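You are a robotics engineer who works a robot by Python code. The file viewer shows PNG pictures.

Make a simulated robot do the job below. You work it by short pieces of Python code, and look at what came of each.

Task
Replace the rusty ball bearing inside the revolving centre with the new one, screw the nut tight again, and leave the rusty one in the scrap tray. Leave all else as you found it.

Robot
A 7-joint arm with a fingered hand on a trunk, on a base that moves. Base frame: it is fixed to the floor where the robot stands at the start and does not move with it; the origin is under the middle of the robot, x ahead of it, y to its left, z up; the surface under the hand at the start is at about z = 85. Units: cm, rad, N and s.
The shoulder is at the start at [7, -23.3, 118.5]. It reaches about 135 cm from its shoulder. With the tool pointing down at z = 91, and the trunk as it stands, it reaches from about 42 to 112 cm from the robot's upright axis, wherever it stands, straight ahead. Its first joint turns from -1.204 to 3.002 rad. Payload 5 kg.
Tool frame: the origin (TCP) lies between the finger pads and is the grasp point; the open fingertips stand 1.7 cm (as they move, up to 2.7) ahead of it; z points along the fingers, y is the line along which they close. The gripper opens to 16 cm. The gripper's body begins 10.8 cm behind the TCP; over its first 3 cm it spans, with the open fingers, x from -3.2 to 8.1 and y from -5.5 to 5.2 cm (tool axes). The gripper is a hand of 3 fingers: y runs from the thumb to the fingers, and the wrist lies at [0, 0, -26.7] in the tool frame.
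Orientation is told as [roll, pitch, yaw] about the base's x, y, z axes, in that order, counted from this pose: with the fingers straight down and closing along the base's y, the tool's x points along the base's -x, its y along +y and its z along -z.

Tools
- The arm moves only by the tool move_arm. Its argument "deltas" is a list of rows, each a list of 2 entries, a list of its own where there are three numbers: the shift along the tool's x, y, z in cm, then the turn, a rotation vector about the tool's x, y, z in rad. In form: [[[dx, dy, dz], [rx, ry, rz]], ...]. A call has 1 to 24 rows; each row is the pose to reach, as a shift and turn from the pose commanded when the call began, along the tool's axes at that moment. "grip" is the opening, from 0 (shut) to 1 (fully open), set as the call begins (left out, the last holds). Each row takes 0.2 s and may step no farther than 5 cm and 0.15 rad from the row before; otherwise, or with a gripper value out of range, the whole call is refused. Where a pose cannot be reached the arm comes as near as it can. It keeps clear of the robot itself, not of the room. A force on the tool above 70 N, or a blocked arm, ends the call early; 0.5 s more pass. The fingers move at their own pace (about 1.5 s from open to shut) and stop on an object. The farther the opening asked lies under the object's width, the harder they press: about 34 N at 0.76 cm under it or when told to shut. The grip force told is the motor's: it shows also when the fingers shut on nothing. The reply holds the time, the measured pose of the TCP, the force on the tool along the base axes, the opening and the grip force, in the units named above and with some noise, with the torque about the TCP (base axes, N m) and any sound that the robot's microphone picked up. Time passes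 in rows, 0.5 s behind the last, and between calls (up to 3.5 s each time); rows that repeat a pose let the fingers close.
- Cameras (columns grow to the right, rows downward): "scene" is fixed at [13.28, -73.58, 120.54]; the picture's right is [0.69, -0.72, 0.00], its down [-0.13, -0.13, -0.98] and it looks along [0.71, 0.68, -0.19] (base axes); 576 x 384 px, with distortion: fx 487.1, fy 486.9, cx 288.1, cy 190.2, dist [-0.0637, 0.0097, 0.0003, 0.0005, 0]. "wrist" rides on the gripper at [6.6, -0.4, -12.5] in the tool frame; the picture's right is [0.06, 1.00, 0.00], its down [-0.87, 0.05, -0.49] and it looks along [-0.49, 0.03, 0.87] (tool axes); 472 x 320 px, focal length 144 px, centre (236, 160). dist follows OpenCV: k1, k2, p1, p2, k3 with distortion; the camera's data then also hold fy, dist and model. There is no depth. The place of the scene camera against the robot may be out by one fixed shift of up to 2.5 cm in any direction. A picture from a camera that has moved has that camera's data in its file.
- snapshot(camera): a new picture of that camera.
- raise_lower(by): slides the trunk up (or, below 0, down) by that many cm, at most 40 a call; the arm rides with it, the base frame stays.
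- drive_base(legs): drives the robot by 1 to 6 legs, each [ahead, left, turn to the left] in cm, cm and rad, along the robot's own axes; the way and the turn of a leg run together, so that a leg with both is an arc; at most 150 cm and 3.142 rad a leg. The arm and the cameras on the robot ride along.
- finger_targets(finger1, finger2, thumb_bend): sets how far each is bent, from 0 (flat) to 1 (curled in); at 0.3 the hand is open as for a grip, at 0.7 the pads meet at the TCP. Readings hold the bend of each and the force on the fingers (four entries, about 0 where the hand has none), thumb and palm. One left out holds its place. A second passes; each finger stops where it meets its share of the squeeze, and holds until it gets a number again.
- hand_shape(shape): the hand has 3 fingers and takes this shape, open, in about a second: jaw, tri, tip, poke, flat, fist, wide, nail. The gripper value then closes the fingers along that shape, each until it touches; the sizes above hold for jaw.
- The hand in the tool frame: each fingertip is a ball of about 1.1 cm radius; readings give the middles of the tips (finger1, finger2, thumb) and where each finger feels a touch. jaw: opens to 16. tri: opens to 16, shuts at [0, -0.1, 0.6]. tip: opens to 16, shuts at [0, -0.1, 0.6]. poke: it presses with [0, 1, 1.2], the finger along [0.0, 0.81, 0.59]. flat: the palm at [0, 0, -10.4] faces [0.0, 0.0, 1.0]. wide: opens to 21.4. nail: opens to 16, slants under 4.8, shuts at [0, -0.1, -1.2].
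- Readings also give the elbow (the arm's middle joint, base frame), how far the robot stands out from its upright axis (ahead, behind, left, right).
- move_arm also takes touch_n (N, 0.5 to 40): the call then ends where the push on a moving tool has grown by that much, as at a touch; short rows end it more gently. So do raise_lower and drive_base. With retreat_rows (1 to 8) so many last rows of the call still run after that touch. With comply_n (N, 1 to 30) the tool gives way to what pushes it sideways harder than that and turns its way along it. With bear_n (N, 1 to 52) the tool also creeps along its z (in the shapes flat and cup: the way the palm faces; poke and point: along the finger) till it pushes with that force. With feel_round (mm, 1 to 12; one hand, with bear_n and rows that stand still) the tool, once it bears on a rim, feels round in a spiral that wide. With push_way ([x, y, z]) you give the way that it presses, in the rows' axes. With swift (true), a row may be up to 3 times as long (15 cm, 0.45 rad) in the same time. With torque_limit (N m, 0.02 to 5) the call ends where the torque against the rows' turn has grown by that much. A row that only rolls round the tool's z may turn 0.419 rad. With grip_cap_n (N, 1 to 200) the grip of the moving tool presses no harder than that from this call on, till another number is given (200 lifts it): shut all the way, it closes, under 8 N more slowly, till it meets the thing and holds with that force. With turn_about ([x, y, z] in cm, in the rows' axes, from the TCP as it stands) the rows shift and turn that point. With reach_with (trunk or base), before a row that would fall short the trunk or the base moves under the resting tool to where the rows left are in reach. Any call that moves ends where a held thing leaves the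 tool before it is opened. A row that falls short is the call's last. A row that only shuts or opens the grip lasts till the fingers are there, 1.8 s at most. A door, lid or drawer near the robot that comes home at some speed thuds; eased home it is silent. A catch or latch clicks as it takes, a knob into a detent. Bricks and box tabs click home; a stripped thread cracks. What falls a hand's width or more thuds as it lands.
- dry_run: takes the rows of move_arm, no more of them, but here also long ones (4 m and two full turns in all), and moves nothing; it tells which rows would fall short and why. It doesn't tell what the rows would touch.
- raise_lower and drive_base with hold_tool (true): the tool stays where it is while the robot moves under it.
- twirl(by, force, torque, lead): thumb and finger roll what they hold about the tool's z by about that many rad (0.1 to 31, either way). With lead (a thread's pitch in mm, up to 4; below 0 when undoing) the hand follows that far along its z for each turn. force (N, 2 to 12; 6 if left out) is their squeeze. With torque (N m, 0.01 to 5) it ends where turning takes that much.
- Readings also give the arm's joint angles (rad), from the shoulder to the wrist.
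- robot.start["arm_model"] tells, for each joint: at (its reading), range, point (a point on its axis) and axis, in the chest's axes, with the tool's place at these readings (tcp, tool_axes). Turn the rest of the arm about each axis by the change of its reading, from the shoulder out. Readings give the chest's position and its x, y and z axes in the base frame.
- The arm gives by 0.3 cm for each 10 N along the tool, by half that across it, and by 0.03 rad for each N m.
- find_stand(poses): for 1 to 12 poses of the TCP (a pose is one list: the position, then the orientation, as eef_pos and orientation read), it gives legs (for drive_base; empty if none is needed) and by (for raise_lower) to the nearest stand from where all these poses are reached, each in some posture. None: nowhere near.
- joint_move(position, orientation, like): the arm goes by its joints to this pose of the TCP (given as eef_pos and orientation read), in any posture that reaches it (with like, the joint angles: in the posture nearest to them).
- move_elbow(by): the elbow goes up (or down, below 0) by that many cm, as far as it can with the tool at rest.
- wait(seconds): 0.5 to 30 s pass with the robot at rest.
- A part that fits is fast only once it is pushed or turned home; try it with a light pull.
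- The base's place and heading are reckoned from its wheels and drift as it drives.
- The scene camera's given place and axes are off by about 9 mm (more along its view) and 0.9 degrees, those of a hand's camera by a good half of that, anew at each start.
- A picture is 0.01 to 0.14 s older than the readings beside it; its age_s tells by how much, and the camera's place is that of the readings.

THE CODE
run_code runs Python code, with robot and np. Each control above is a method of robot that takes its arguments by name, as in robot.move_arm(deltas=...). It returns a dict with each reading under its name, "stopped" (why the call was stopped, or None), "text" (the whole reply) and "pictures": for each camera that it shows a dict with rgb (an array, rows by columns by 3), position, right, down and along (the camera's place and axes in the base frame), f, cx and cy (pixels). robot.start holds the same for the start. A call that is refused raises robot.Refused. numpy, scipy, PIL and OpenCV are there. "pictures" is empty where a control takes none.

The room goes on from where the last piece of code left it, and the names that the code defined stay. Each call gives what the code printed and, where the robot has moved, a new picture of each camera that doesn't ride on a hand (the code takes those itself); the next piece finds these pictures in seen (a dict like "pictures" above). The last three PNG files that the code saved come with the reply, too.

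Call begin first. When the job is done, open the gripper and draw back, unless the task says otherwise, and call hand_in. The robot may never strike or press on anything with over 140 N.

Request:
begin()

```text
The code runs in /workdir/runs/start0.
time: 0.0
eef_pos: [61.93, -50.92, 111.77]
orientation: [0.0, 0.001, 0.0]
wrist_force: [0.3, -0.1, -0.3]
moment: [0.01, -0.03, 0.04]
width: 15.98
grasp_force: 0.1
shape: jaw
bend: [0.3, 0.3, 0.3]
finger forces: [0.0, 0.0, 0.0, 0.0, 0.0, 0.1]
fingertips: [[1.53, 9.05, 0.8], [-1.41, 8.93, 0.65], [0.01, -9.16, 0.53]]
joint angles: [-0.257, 2.307, 0.33, 1.958, -1.251, 0.637, 0.717]
elbow: [20.23, -63.99, 154.74]
trunk travel left (down, up): [-57.5, 36.5]
robot x, y, heading: [0.14, 0.0, -0.002]
stands out: [68.2, 28.0, 28.0, 75.1]
chest position: [0.35, -0.57, 118.4]
chest axes: [[1.0, 0.0, -0.0029], [0.0, 1.0, 0.0051], [0.0029, -0.0051, 1.0]]
at 0 s; pictures: scene
```

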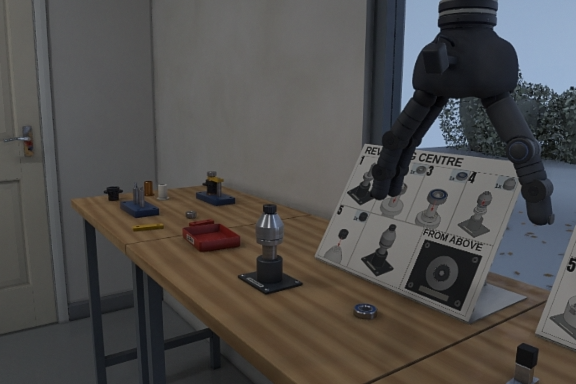

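```python
import numpy as np, cv2, json
from PIL import Image
print(robot.start.keys())
for k,v in robot.start.items():
    if k not in('pictures','text'): print(k, v)
s=robot.snapshot(camera='scene'); w=robot.snapshot(camera='wrist')
print(s.keys())
for p in (s,w):
    for c,d in p['pictures'].items():
        print(c,{k:v for k,v in d.items() if k!='rgb'})
def save(im,name,sc=1,box=None):
    im=Image.fromarray(np.asarray(im))
    if box: im=im.crop(box)
    im=im.resize((int(im.width*sc),int(im.height*sc)),Image.LANCZOS); im.save(name)
save(s['pictures']['scene']['rgb'],'a.png',2.5)
save(s['pictures']['scene']['rgb'],'b.png',5,(300,130,540,330))
save(w['pictures']['wrist']['rgb'],'c.png',3)
```

```text
dict_keys(['stopped', 'text', 'time', 'eef_pos', 'orientation', 'wrist_force', 'moment', 'width', 'grasp_force', 'shape', 'bend', 'finger forces', 'fingertips', 'joint angles', 'elbow', 'trunk travel left (down, up)', 'robot x, y, heading', 'stands out', 'chest position', 'chest axes', 'pictures', 'arm_model'])
stopped None
time 0.0
eef_pos [61.93, -50.92, 111.77]
orientation [0.0, 0.001, 0.0]
wrist_force [0.3, -0.1, -0.3]
moment [0.01, -0.03, 0.04]
width 15.98
grasp_force 0.1
shape jaw
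bend [0.3, 0.3, 0.3]
finger forces [0.0, 0.0, 0.0, 0.0, 0.0, 0.1]
fingertips [[1.53, 9.05, 0.8], [-1.41, 8.93, 0.65], [0.01, -9.16, 0.53]]
joint angles [-0.257, 2.307, 0.33, 1.958, -1.251, 0.637, 0.717]
elbow [20.23, -63.99, 154.74]
trunk travel left (down, up) [-57.5, 36.5]
robot x, y, heading [0.14, 0.0, -0.002]
stands out [68.2, 28.0, 28.0, 75.1]
chest position [0.35, -0.57, 118.4]
chest axes [[1.0, 0.0, -0.0029], [0.0, 1.0, 0.0051], [0.0029, -0.0051, 1.0]]
arm_model {'at': [-0.25639, 2.30663, 0.32952, 1.95861, -1.25123, 0.63635, 0.71681], 'range': [[-1.15192, 2.96706], [-0.40143, 2.56563], [-2.56563, 2.56563], [0.03491, 2.51327], [-1.46608, 1.46608], [-2.00713, 2.00713], [-3.00197, 3.00197]], 'point': [[6.66, -13.92, 0.15], [6.66, -22.71, 0.19], [9.49, -35.15, 11.2], [19.79, -63.34, 36.87], [57.4, -45.24, 28.41], [61.11, -49.53, 20.89], [61.14, -49.58, 15.39]], 'axis': [[0.0, -1.0, 0.0051], [-0.968, 0.0013, 0.2508], [0.1683, -0.7379, 0.6535], [-0.1373, 0.639, 0.7569], [0.525, -0.601, 0.6026], [0.7543, 0.6565, -0.0024], [0.0051, -0.0095, -0.9999]], 'slides': [False, False, False, False, False, False, False], 'tcp': [61.25, -49.79, -5.78], 'tool_axes': [[-1.0, 0.0006, -0.0051], [0.0006, 1.0, -0.0095], [0.0051, -0.0095, -0.9999]]}
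dict_keys(['stopped', 'text', 'taken', 'pictures'])
scene {'position': array([ 13.28, -73.58, 120.54]), 'right': array([ 0.6927, -0.7212,  0.    ]), 'down': array([-0.1344, -0.1291, -0.9825]), 'along': array([ 0.7086,  0.6806, -0.1863]), 'f': 487.1, 'cx': 288.1, 'cy': 190.2, 'fy': 486.9, 'dist': array([-0.0637,  0.0097,  0.0003,  0.0005,  0.    ]), 'model': 'radial', 'age_s': 0.094}
wrist {'position': array([ 55.22, -51.4 , 124.3 ]), 'right': array([-0.0608,  0.9982,  0.0011]), 'down': array([0.87  , 0.0525, 0.4903]), 'along': array([ 0.4893,  0.0308, -0.8716]), 'f': 144.2, 'cx': 236.0, 'cy': 160.0, 'age_s': 0.021}
at 0 s; pictures: a.png, b.png, c.png
```

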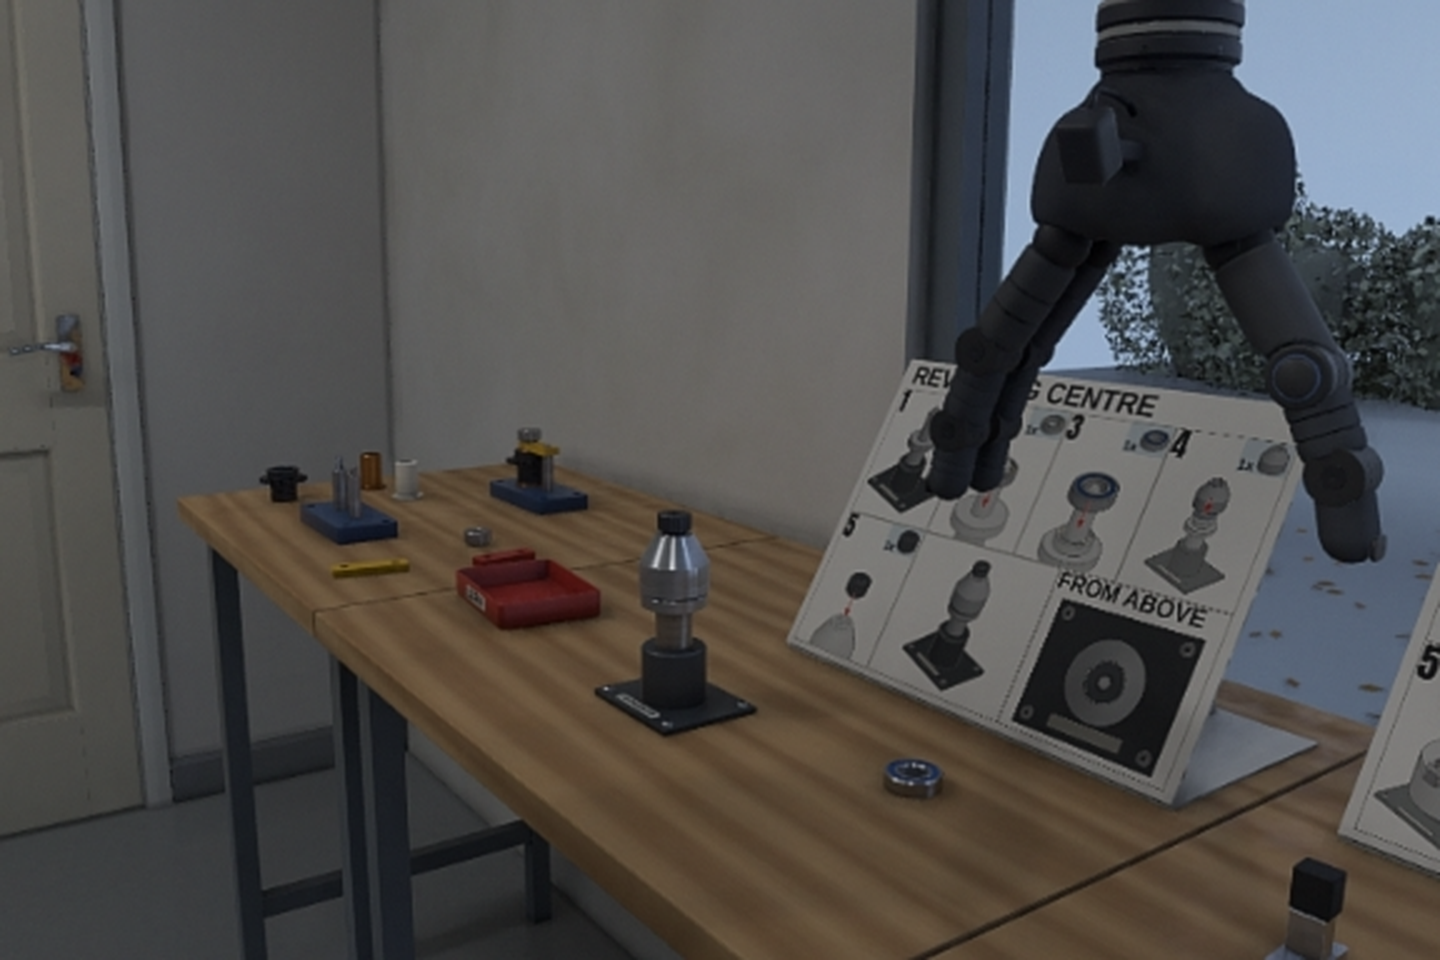

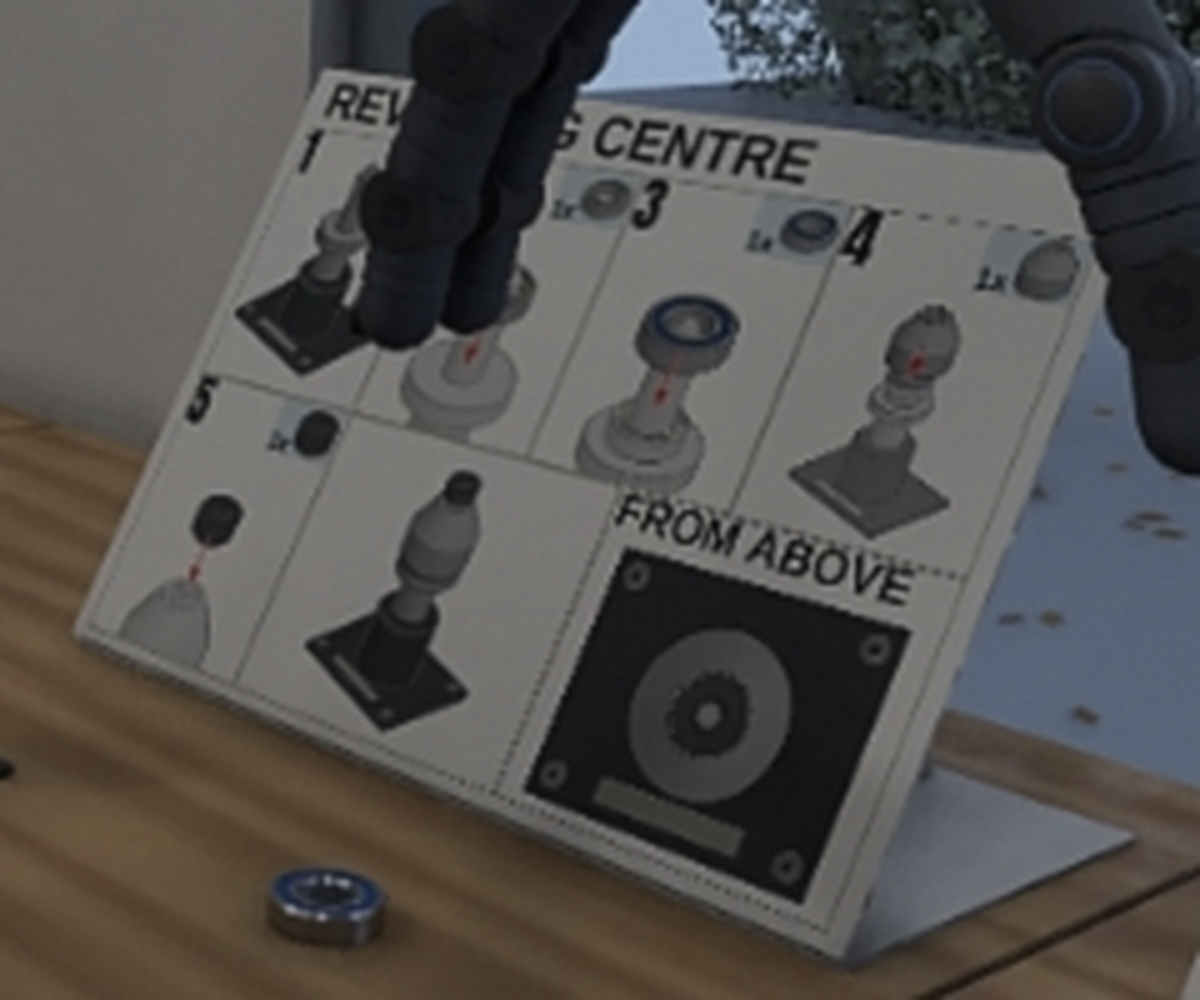

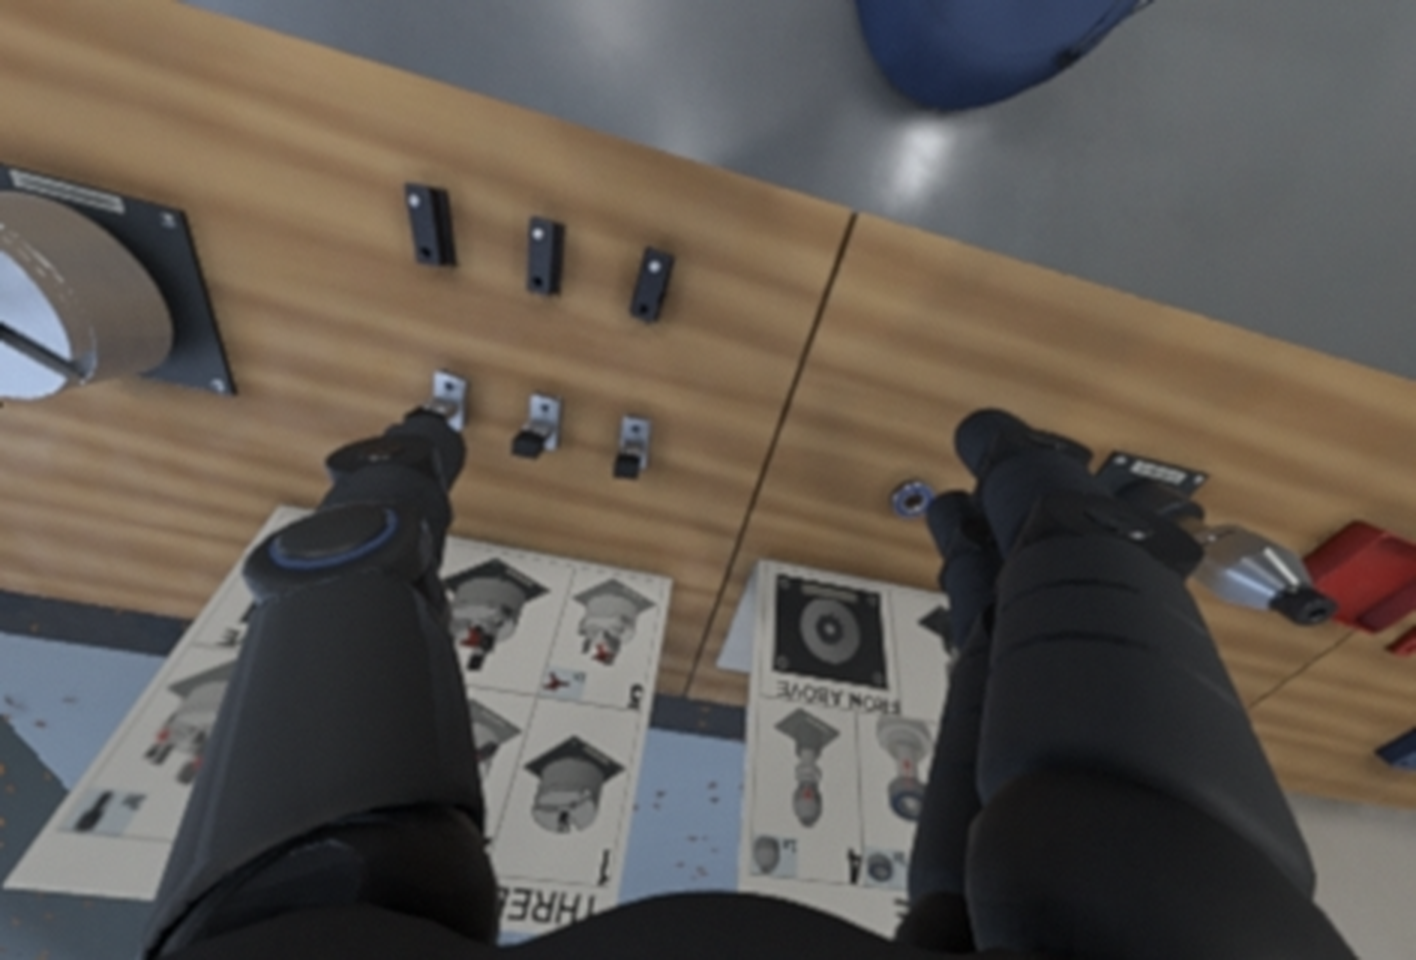

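```python
from scipy.spatial.transform import Rotation as Rot
R0=np.diag([-1.,1,-1])
def Rof(o): return Rot.from_euler('xyz',o).as_matrix()@R0
def ray(d,u,v):
    if 'dist' in d:
        K=np.array([[d['f'],0,d['cx']],[0,d.get('fy',d['f']),d['cy']],[0,0,1]])
        x,y=cv2.undistortPoints(np.array([[[u,v]]],float),K,np.array(d['dist']))[0,0]
    else: x,y=(u-d['cx'])/d['f'],(v-d['cy'])/d['f']
    r=np.array(d['right'])*x+np.array(d['down'])*y+np.array(d['along'])
    return np.array(d['position'],float),r/np.linalg.norm(r)
def onz(d,u,v,z):
    p,r=ray(d,u,v); return p+r*(z-p[2])/r[2]
def proj(d,P):
    q=np.array(P,float)-d['position']; x,y,z=q@d['right'],q@d['down'],q@d['along']
    x/=z;y/=z
    if 'dist' in d:
        k=d['dist'];r2=x*x+y*y;f=1+k[0]*r2+k[1]*r2*r2
        x,y=x*f+2*k[2]*x*y+k[3]*(r2+2*x*x),y*f+k[2]*(r2+2*y*y)+2*k[3]*x*y
    return np.array([d['cx']+d['f']*x,d['cy']+d.get('fy',d['f'])*y])
def tri(obs):
    A=np.zeros((3,3));b=np.zeros(3)
    for d,u,v in obs:
        p,r=ray(d,u,v);M=np.eye(3)-np.outer(r,r);A+=M;b+=M@p
    P=np.linalg.solve(A,b)
    return P,[np.round(proj(d,P)-[u,v],1) for d,u,v in obs]
S0=s['pictures']['scene'];W0=w['pictures']['wrist']
print('bearing',tri([(S0,913/2.5,772/2.5),(W0,912/3,498/3)]))
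print('nut',tri([(S0,674/2.5,515/2.5),(W0,1318/3,608/3)]))
for n,(u,v) in dict(b=(913,787),pl1=(596,692),pl2=(667,734),pl3=(756,711),tr1=(458,590),tr2=(503,628),tr3=(599,612),c1=(788,643),c2=(1175,806),e1=(315,628),e2=(700,955)).items():
    print(n,onz(S0,u/2.5,v/2.5,85))
print(onz(S0,912/2.5,360/2.5,105))
save(S0['rgb'],'a.png',8,(220,190,320,300))
```

```text
bearing (array([ 78.15948155, -28.84679767,  85.30400288]), [array([-3. , -1.1]), array([-1.8,  0.4])])
nut (array([ 75.68500763,  -7.79369108, 101.29089096]), [array([-3.7, -5.1]), array([-9.3, -2.2])])
b [ 76.75833769 -30.4663016   85.        ]
pl1 [73.61902854 -1.6770395  85.        ]
pl2 [ 71.64586808 -12.0540789   85.        ]
pl3 [ 79.57735705 -13.7480674   85.        ]
tr1 [82.84198653 31.40888993 85.        ]
tr2 [78.4171693  17.45648832 85.        ]
tr3 [88.094089   14.84453406 85.        ]
c1 [93.78907487 -4.78456483 85.        ]
c2 [ 85.96765417 -44.5921947   85.        ]
e1 [65.85285379 30.20164551 85.        ]
e2 [ 52.91080078 -34.07476339  85.        ]
[152.27155378  23.31694914 105.        ]
at 0 s; pictures: a.png
```

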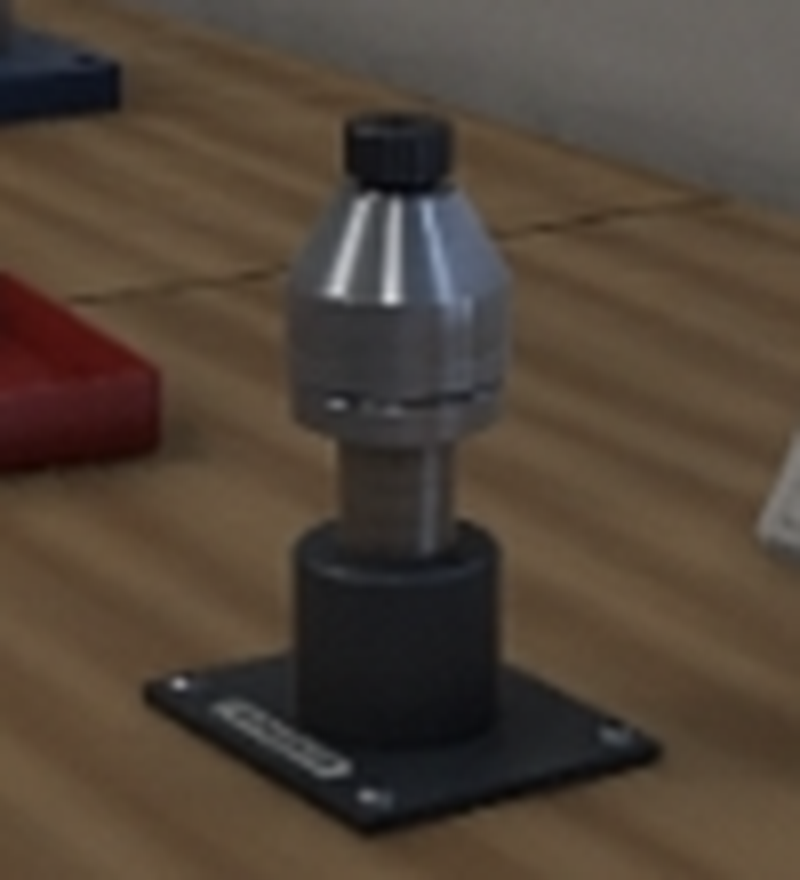

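```python
last=None
def rd(r,full=False):
    global last
    last=r
    print('t',r['time'],'pos',r['eef_pos'],'ori',r['orientation'],'F',r['wrist_force'],'M',r['moment'],'w',r['width'],'gf',r['grasp_force'],'ff',r['finger forces'],'stop:',r['stopped'])
    known=('time','eef_pos','orientation','wrist_force','moment','width','grasp_force','shape','bend','finger forces','fingertips','joint angles','elbow','trunk travel','robot x, y','stands out','chest ')
    for l in r['text'].split('\n'):
        if full or not l.startswith(known): print('   |',l)
    return r
def now(q=True):
    global last
    r=robot.wait(seconds=0.5); last=r
    return r if q else rd(r)
def pose(r=None):
    r=r or last
    return np.array(r['eef_pos'],float),Rof(r['orientation'])
def rows_to(p0,Rc,p1,R1,step=4.0,astep=0.13):
    d=Rc.T@(np.array(p1,float)-p0); rv=Rot.from_matrix(Rc.T@R1).as_rotvec()
    n=int(max(1,np.ceil(np.linalg.norm(d)/step),np.ceil(np.linalg.norm(rv)/astep)))
    return [[(d*(i/n)).tolist(),(rv*(i/n)).tolist()] for i in range(1,n+1)]
def goto(p1,o=None,step=4.0,astep=0.13,hold=1,quiet=False,**kw):
    global last
    R1=(Rof(o) if np.ndim(o)==1 else o) if o is not None else None
    for it in range(6):
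        p0,Rc=pose()
        if R1 is None: R1=Rc
        rows=rows_to(p0,Rc,p1,R1,step,astep)
        fin=len(rows)+hold<=24
        rows=rows+[rows[-1]]*hold if fin else rows[:22]
        r=robot.move_arm(deltas=rows,**kw); last=r
        if r['stopped'] or fin: break
    if not quiet or r['stopped']: rd(r)
    return r
def snap(c='wrist'): return robot.snapshot(camera=c)['pictures'][c]
def showw(d,name,sc=3,box=None):
    im=Image.fromarray(d['rgb'])
    if box: im=im.crop(box)
    im=im.resize((int(im.width*sc),int(im.height*sc)),Image.LANCZOS); im.save(name)
now()
r=goto([70,-22,116],[0,0,0])
rd(r,True)
W1=snap(); showw(W1,'a.png')
```

```text
t 3.4 pos [69.83, -21.83, 115.99] ori [0.0, -0.001, 0.0] F [0.1, 0.1, -0.2] M [-0.04, -0.01, 0.0] w 15.99 gf 0.0 ff [0.0, 0.0, 0.1, 0.0, 0.0, 0.0] stop: None
   | joints allow a turn about the tool's z of: [1.92, -4.014]
t 3.4 pos [69.83, -21.83, 115.99] ori [0.0, -0.001, 0.0] F [0.1, 0.1, -0.2] M [-0.04, -0.01, 0.0] w 15.99 gf 0.0 ff [0.0, 0.0, 0.1, 0.0, 0.0, 0.0] stop: None
   | time: 3.4
   | eef_pos: [69.83, -21.83, 115.99]
   | orientation: [0.0, -0.001, 0.0]
   | wrist_force: [0.1, 0.1, -0.2]
   | moment: [-0.04, -0.01, 0.0]
   | width: 15.99
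   | grasp_force: 0.0
   | shape: jaw
   | bend: [0.3, 0.3, 0.3]
   | finger forces: [0.0, 0.0, 0.1, 0.0, 0.0, 0.0]
   | fingertips: [[1.55, 9.06, 0.62], [-1.53, 8.99, 0.64], [0.01, -9.16, 0.53]]
   | joint angles: [-0.621, 2.564, 0.916, 1.881, -1.293, 0.698, 1.14]
   | elbow: [37.13, -51.6, 156.64]
   | joints allow a turn about the tool's z of: [1.92, -4.014]
   | trunk travel left (down, up): [-57.5, 36.5]
   | robot x, y, heading: [0.14, 0.0, -0.002]
   | stands out: [76.2, 28.0, 28.0, 61.7]
   | chest position: [0.53, -0.45, 118.46]
   | chest axes: [[1.0, 0.0001, -0.0038], [-0.0001, 1.0, 0.0037], [0.0038, -0.0037, 1.0]]
at 3 s; pictures: scene, a.png
```

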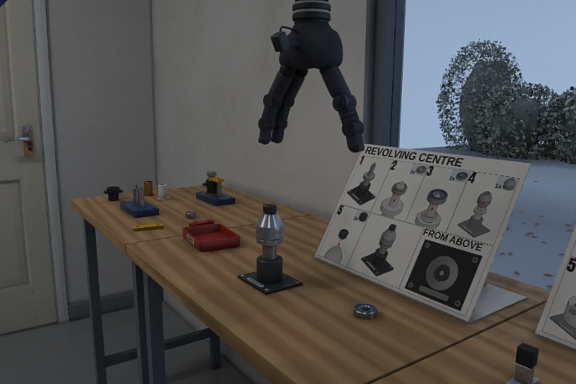

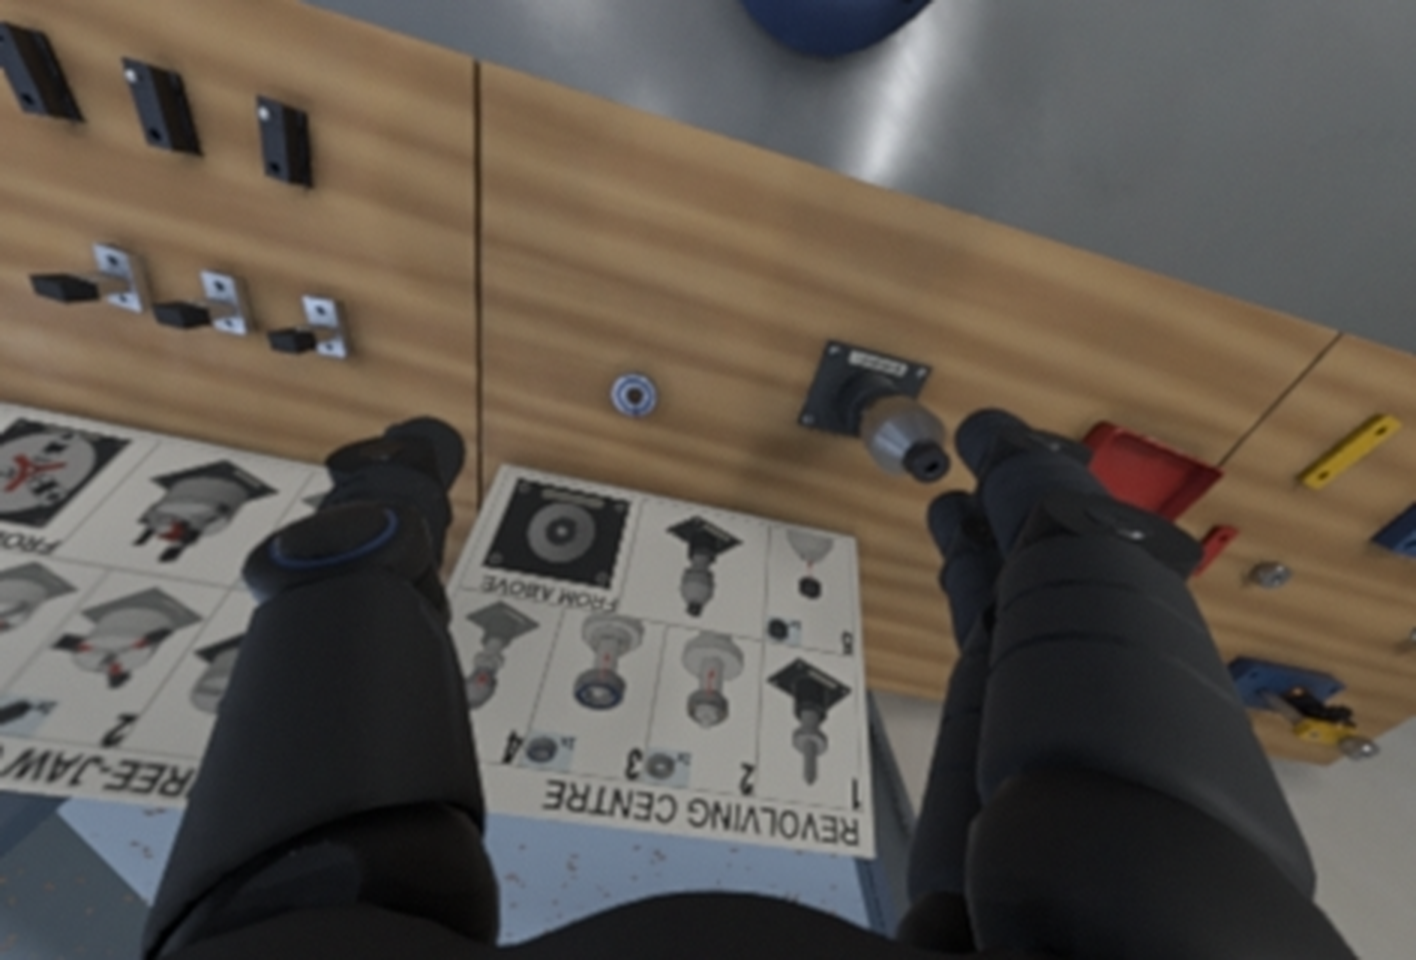

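```python
def avg(c='scene',n=8):
    ds=[snap(c) for i in range(n)]
    d=dict(ds[-1]); d['rgb']=np.mean([x['rgb'].astype(float) for x in ds],0); return d
def crop(d,name,box,sc=8,gain=1.0,gamma=1.0,grid=0):
    a=np.asarray(d['rgb'],float)[box[1]:box[3],box[0]:box[2]]
    a=cv2.resize(a,None,fx=sc,fy=sc,interpolation=cv2.INTER_CUBIC)
    a=(np.clip(a*gain/255,0,1)**gamma*255).astype(np.uint8).copy()
    if grid:
        for u in range(box[0],box[2]):
            if u%grid==0:
                x=int((u-box[0]+.5)*sc); cv2.line(a,(x,0),(x,10),(255,255,0),1); cv2.putText(a,str(u),(x-12,22),0,0.4,(255,255,0),1)
        for v in range(box[1],box[3]):
            if v%grid==0:
                y=int((v-box[1]+.5)*sc); cv2.line(a,(0,y),(10,y),(255,255,0),1); cv2.putText(a,str(v),(12,y+4),0,0.4,(255,255,0),1)
    if name: Image.fromarray(a).save(name)
    return a
SA=avg()
crop(SA,'a.png',(335,140,535,260),7,1.6)
crop(SA,'b.png',(230,195,310,300),9,1.6,grid=10)
crop(SA,'c.png',(345,295,385,328),16,1.6,grid=5);
```

```text
at 3 s; pictures: a.png, b.png, c.png
```

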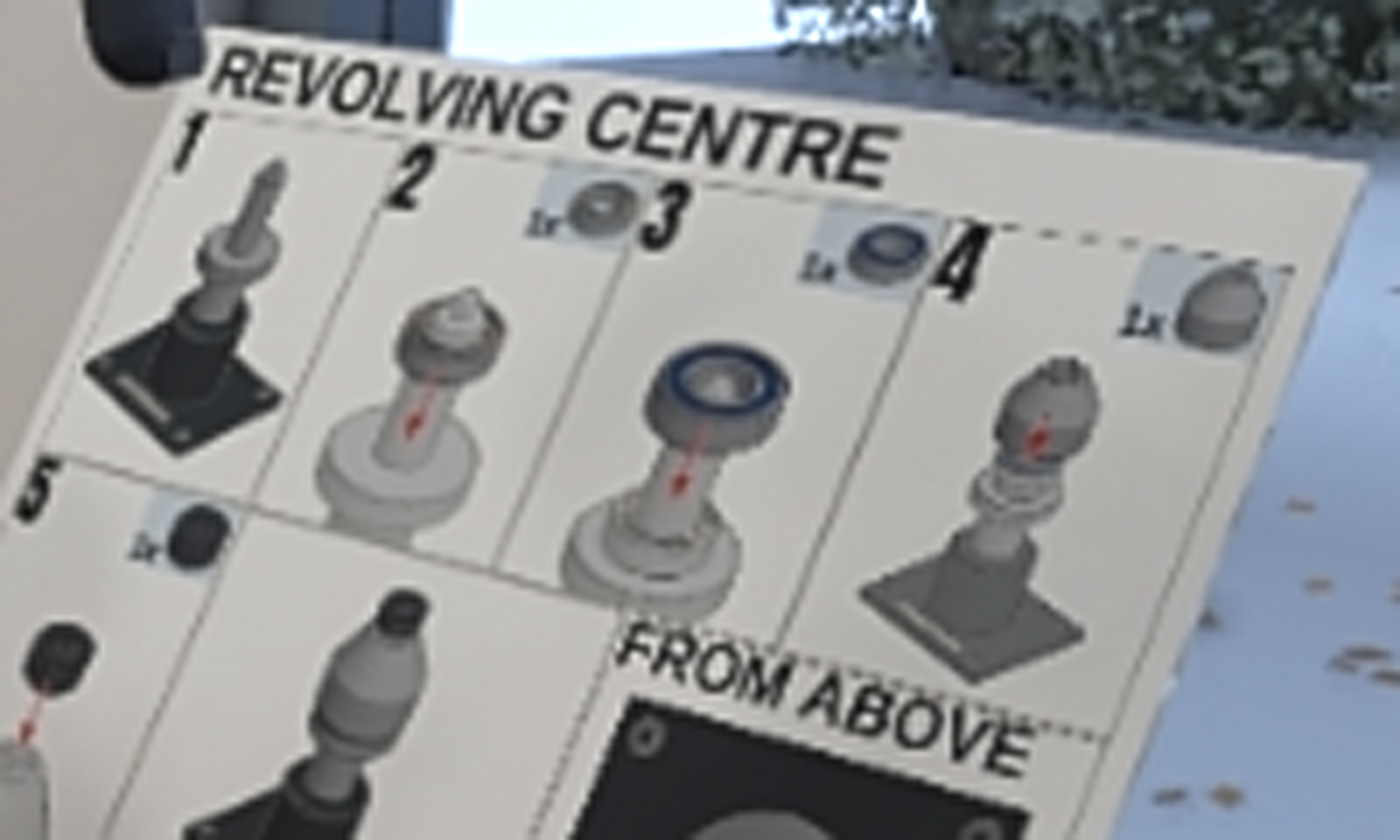

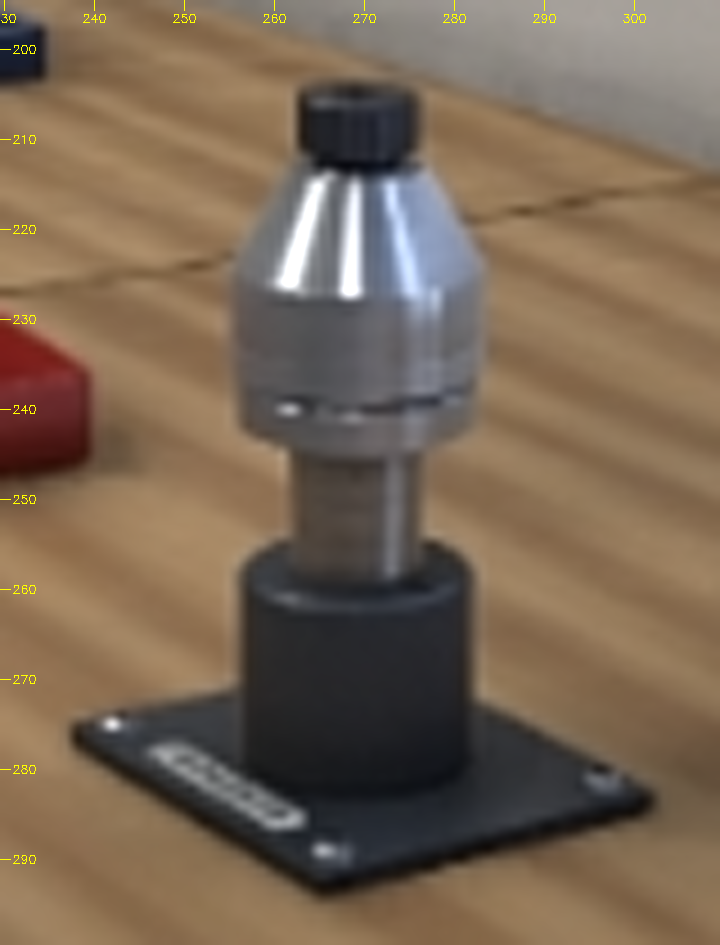

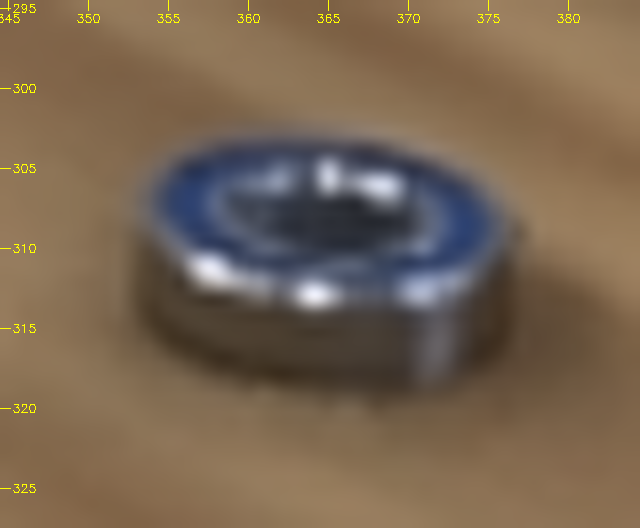

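```python
views=[]
def view(p,o,n=3):
    r=goto(p,o,hold=2,quiet=True); r=now()
    d=avg('wrist',n); d['pose']=pose(r); d['r']=r; views.append(d); print(len(views)-1,r['eef_pos'],r['orientation'],r['joint angles']); return d
view([76.5,-8,112],[0,0,0])
view([76.5,-8,106],[0,0,0])
view([76.5,-8,106],[0,0,-0.8])
view([76.5,-8,106],[0,0,-1.6])
def sheet(ds,name,sc=2,cols=2,box=(0,0,472,320),gain=1.0,grid=0):
    ims=[crop(d,None,box,sc,gain,grid=grid) for d in ds]
    while len(ims)%cols: ims.append(np.zeros_like(ims[0]))
    Image.fromarray(np.vstack([np.hstack(ims[i:i+cols]) for i in range(0,len(ims),cols)])).save(name)
sheet(views,'a.png',2,2)
```

```text
0 [71.76, -17.59, 114.71] [0.006, -0.006, 0.001] [-0.812, 2.562, 1.162, 1.822, -1.456, 0.599, 1.148]
1 [72.2, -16.91, 113.71] [0.008, -0.008, 0.001] [-0.841, 2.564, 1.189, 1.819, -1.463, 0.579, 1.159]
2 [72.4, -16.43, 113.26] [0.014, -0.012, -0.057] [-0.864, 2.562, 1.21, 1.82, -1.463, 0.562, 1.227]
3 [72.76, -15.48, 112.34] [0.03, -0.006, -0.251] [-0.89, 2.564, 1.23, 1.82, -1.459, 0.546, 1.435]
at 9 s; pictures: scene, a.png
```

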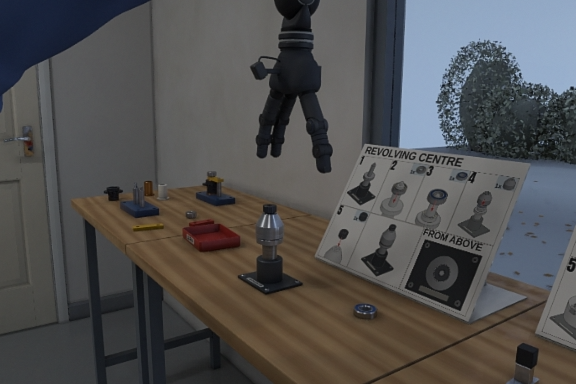

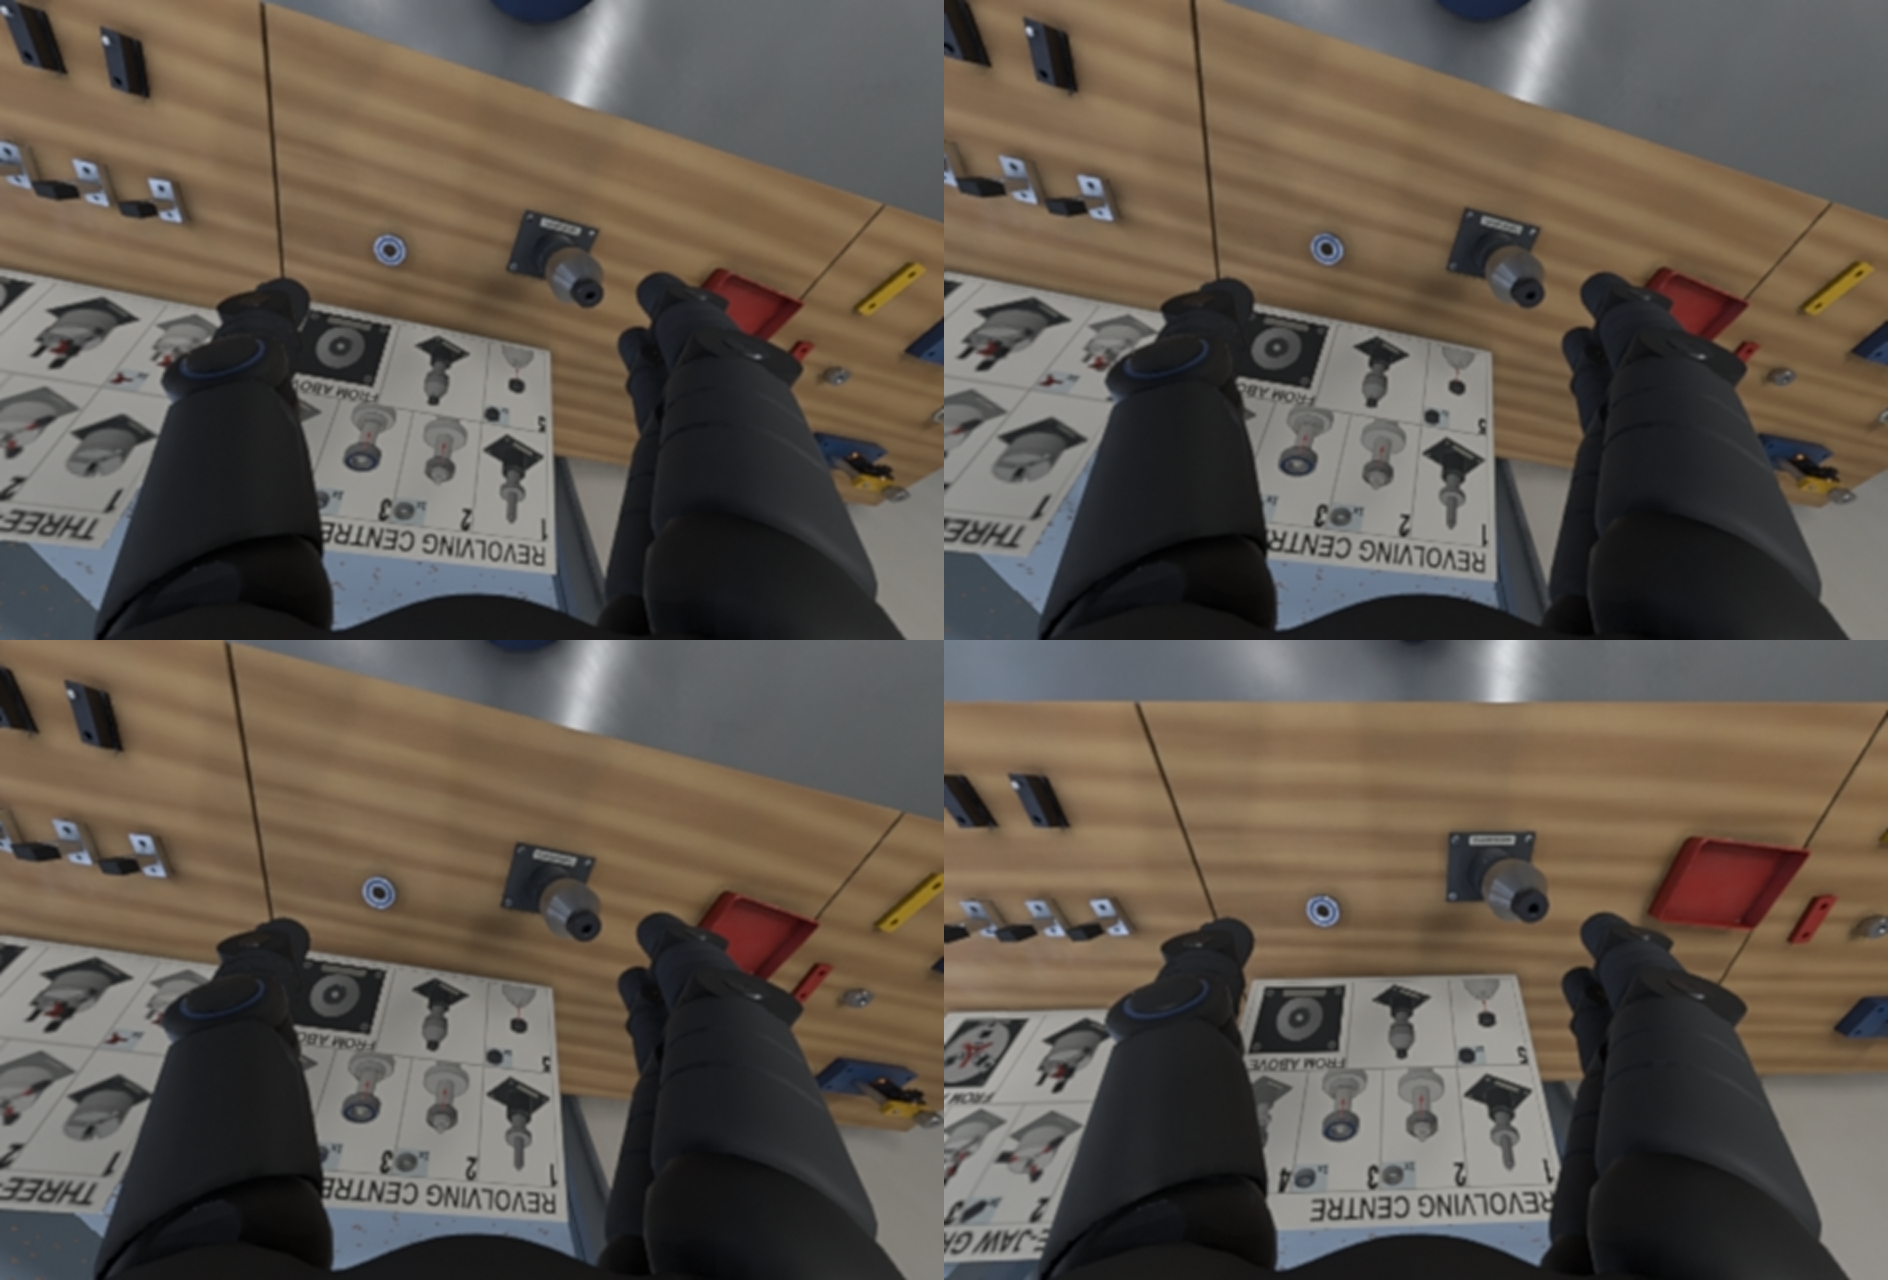

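```python
print(last['text'])
AM=robot.start['arm_model']
at=np.array(AM['at']);rng=np.array(AM['range']);pts=np.array(AM['point']);axs=np.array(AM['axis']);axs/=np.linalg.norm(axs,axis=1)[:,None]
T0p=np.array(AM['tcp']);T0R=np.array(AM['tool_axes']).T
def fk(q):
    R=np.eye(3);t=np.zeros(3);P=[];A=[]
    for i in range(7):
        P.append(R@pts[i]+t);A.append(R@axs[i])
        Ri=Rot.from_rotvec(axs[i]*(q[i]-at[i])).as_matrix()
        t=R@(pts[i]-Ri@pts[i])+t;R=R@Ri
    return R@T0p+t,R@T0R,np.array(P),np.array(A)
q=np.array(last['joint angles']);print(fk(q)[0]+last['chest position'],last['eef_pos'])
from scipy.optimize import least_squares
def ik(p,R,q0,wm=0.3):
    mid=rng.mean(1);half=(rng[:,1]-rng[:,0])/2
    def f(q):
        a,b,_,_=fk(q)
        return np.r_[(a-p),30*Rot.from_matrix(b@R.T).as_rotvec(),wm*((q-mid)/half)**4]
    s=least_squares(f,np.clip(q0,rng[:,0]+1e-3,rng[:,1]-1e-3),bounds=(rng[:,0],rng[:,1]),max_nfev=60)
    return s.x,np.linalg.norm(s.fun[:6]),np.min(np.minimum(s.x-rng[:,0],rng[:,1]-s.x))
targets=dict(nut=[76.5,-8,100],up=[76.5,-8,112],brg=[77.5,-29,86],tray=[85,22,89])
for dz in (0,15,30):
  for bx,by in ((0,0),(0,20),(0,35),(10,20),(10,35),(10,50)):
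    out=[]
    for n,p in targets.items():
        qq,e,m=ik(np.array(p)-[bx,by,118.4+dz],R0,at); out.append(f'{n} e{e:.1f} m{m:.2f}')
    print(dz,bx,by,out)
print(robot.find_stand(poses=[list(p)+[0,0,0] for p in targets.values()]))
```

```text
time: 8.7
eef_pos: [72.76, -15.48, 112.34]
orientation: [0.03, -0.006, -0.251]
wrist_force: [0.1, 0.0, 0.5]
mean force: [0.38, 0.1, 0.18]
moment: [0.0, -0.01, 0.02]
width: 15.99
grasp_force: 0.1
shape: jaw
bend: [0.3, 0.3, 0.3]
finger forces: [0.0, 0.0, 0.1, 0.0, 0.0, 0.0]
fingertips: [[1.55, 9.06, 0.62], [-1.53, 8.99, 0.64], [0.01, -9.16, 0.53]]
joint angles: [-0.89, 2.564, 1.23, 1.82, -1.459, 0.546, 1.435]
elbow: [45.94, -50.86, 148.42]
trunk travel left (down, up): [-57.5, 36.5]
robot x, y, heading: [0.14, 0.0, -0.002]
stands out: [78.6, 28.0, 28.0, 60.5]
chest position: [0.56, -0.37, 118.43]
chest axes: [[1.0, 0.0, -0.0044], [0.0, 1.0, 0.0035], [0.0044, -0.0035, 1.0]]
[ 72.48643479 -14.993442   113.0672325 ] [72.76, -15.48, 112.34]
0 0 0 ['nut e3.7 m0.00', 'up e4.6 m0.00', 'brg e0.0 m0.06', 'tray e26.2 m0.00']
0 0 20 ['nut e0.0 m0.06', 'up e0.0 m0.01', 'brg e0.0 m0.21', 'tray e13.5 m0.00']
0 0 35 ['nut e0.0 m0.16', 'up e0.0 m0.09', 'brg e0.0 m0.27', 'tray e5.4 m0.00']
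0 10 20 ['nut e0.0 m0.14', 'up e0.0 m0.10', 'brg e0.0 m0.31', 'tray e10.4 m0.00']
0 10 35 ['nut e0.0 m0.25', 'up e0.0 m0.17', 'brg e0.0 m0.38', 'tray e1.7 m0.00']
0 10 50 ['nut e0.0 m0.30', 'up e0.0 m0.20', 'brg e0.0 m0.41', 'tray e0.0 m0.08']
15 0 0 ['nut e5.8 m0.00', 'up e3.9 m0.00', 'brg e1.1 m0.00', 'tray e30.9 m0.00']
15 0 20 ['nut e0.0 m0.06', 'up e0.0 m0.06', 'brg e0.0 m0.05', 'tray e18.1 m0.00']
15 0 35 ['nut e0.0 m0.18', 'up e0.0 m0.17', 'brg e0.0 m0.07', 'tray e9.9 m0.00']
15 10 20 ['nut e0.0 m0.14', 'up e0.0 m0.15', 'brg e0.0 m0.16', 'tray e14.9 m0.00']
15 10 35 ['nut e0.0 m0.28', 'up e0.0 m0.26', 'brg e0.0 m0.23', 'tray e6.3 m0.00']
15 10 50 ['nut e0.0 m0.37', 'up e0.0 m0.32', 'brg e0.0 m0.20', 'tray e0.0 m0.00']
30 0 0 ['nut e11.3 m0.00', 'up e6.6 m0.00', 'brg e10.6 m0.00', 'tray e38.0 m0.00']
30 0 20 ['nut e1.6 m0.00', 'up e0.0 m0.05', 'brg e6.3 m0.00', 'tray e25.7 m0.00']
30 0 35 ['nut e0.0 m0.02', 'up e0.0 m0.18', 'brg e6.5 m0.00', 'tray e17.9 m0.00']
30 10 20 ['nut e0.0 m0.00', 'up e0.0 m0.13', 'brg e2.7 m0.00', 'tray e22.7 m0.00']
30 10 35 ['nut e0.0 m0.12', 'up e0.0 m0.28', 'brg e2.3 m0.00', 'tray e14.5 m0.00']
30 10 50 ['nut e0.0 m0.20', 'up e0.0 m0.38', 'brg e3.8 m0.00', 'tray e7.9 m0.00']
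{'stopped': None, 'text': 'legs: [[7.5, 0.0, 0.0]]\nby: 0.0', 'legs': [[7.5, 0.0, 0.0]], 'by': 0.0, 'pictures': {}}
at 9 s; pictures: scene
```

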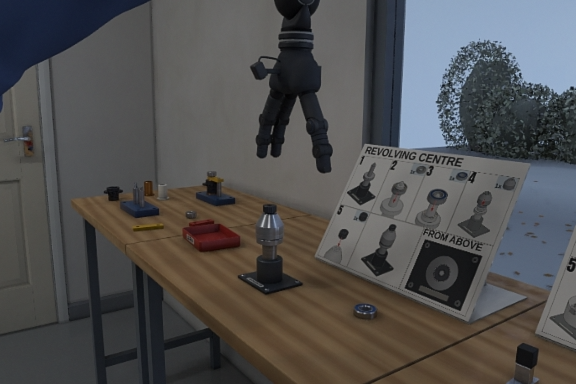

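```python
r=goto([62,-35,116],[0,0,0])
r=goto([58,-35,118],[0.35,0.6,0])
print(r['joint angles'])
d=snap();print(d['along']);showw(d,'a.png')
for P in ([0,28,0],[0,80,0],[45,80,0],[45,28,0],[-20,80,0]): print(P,proj(d,P)*3)
```

```text
t 11.2 pos [61.88, -34.8, 115.9] ori [-0.001, -0.007, -0.003] F [-0.2, 0.2, 0.1] M [0.01, -0.02, 0.01] w 15.99 gf 0.0 ff [0.0, 0.1, 0.1, 0.0, 0.1, 0.0] stop: None
   | joints allow a turn about the tool's z of: [1.92, -4.014]
t 13.2 pos [58.25, -35.04, 117.92] ori [0.342, 0.569, -0.006] F [-0.6, 0.3, -0.3] M [-0.02, 0.01, -0.01] w 15.99 gf 0.1 ff [0.0, 0.0, 0.0, 0.0, 0.1, 0.1] stop: None
   | joints allow a turn about the tool's z of: [2.443, -3.491]
[-0.487, 2.552, 0.412, 1.763, -1.457, 1.372, 0.59]
[-0.0227  0.3192 -0.9474]
[0, 28, 0] [750.3975714  310.07816106]
[0, 80, 0] [875.07885255 310.66536021]
[45, 80, 0] [892.30590444 427.96196425]
[45, 28, 0] [768.70845267 440.67721198]
[-20, 80, 0] [867.49110731 259.00145652]
at 13 s; pictures: scene, a.png
```

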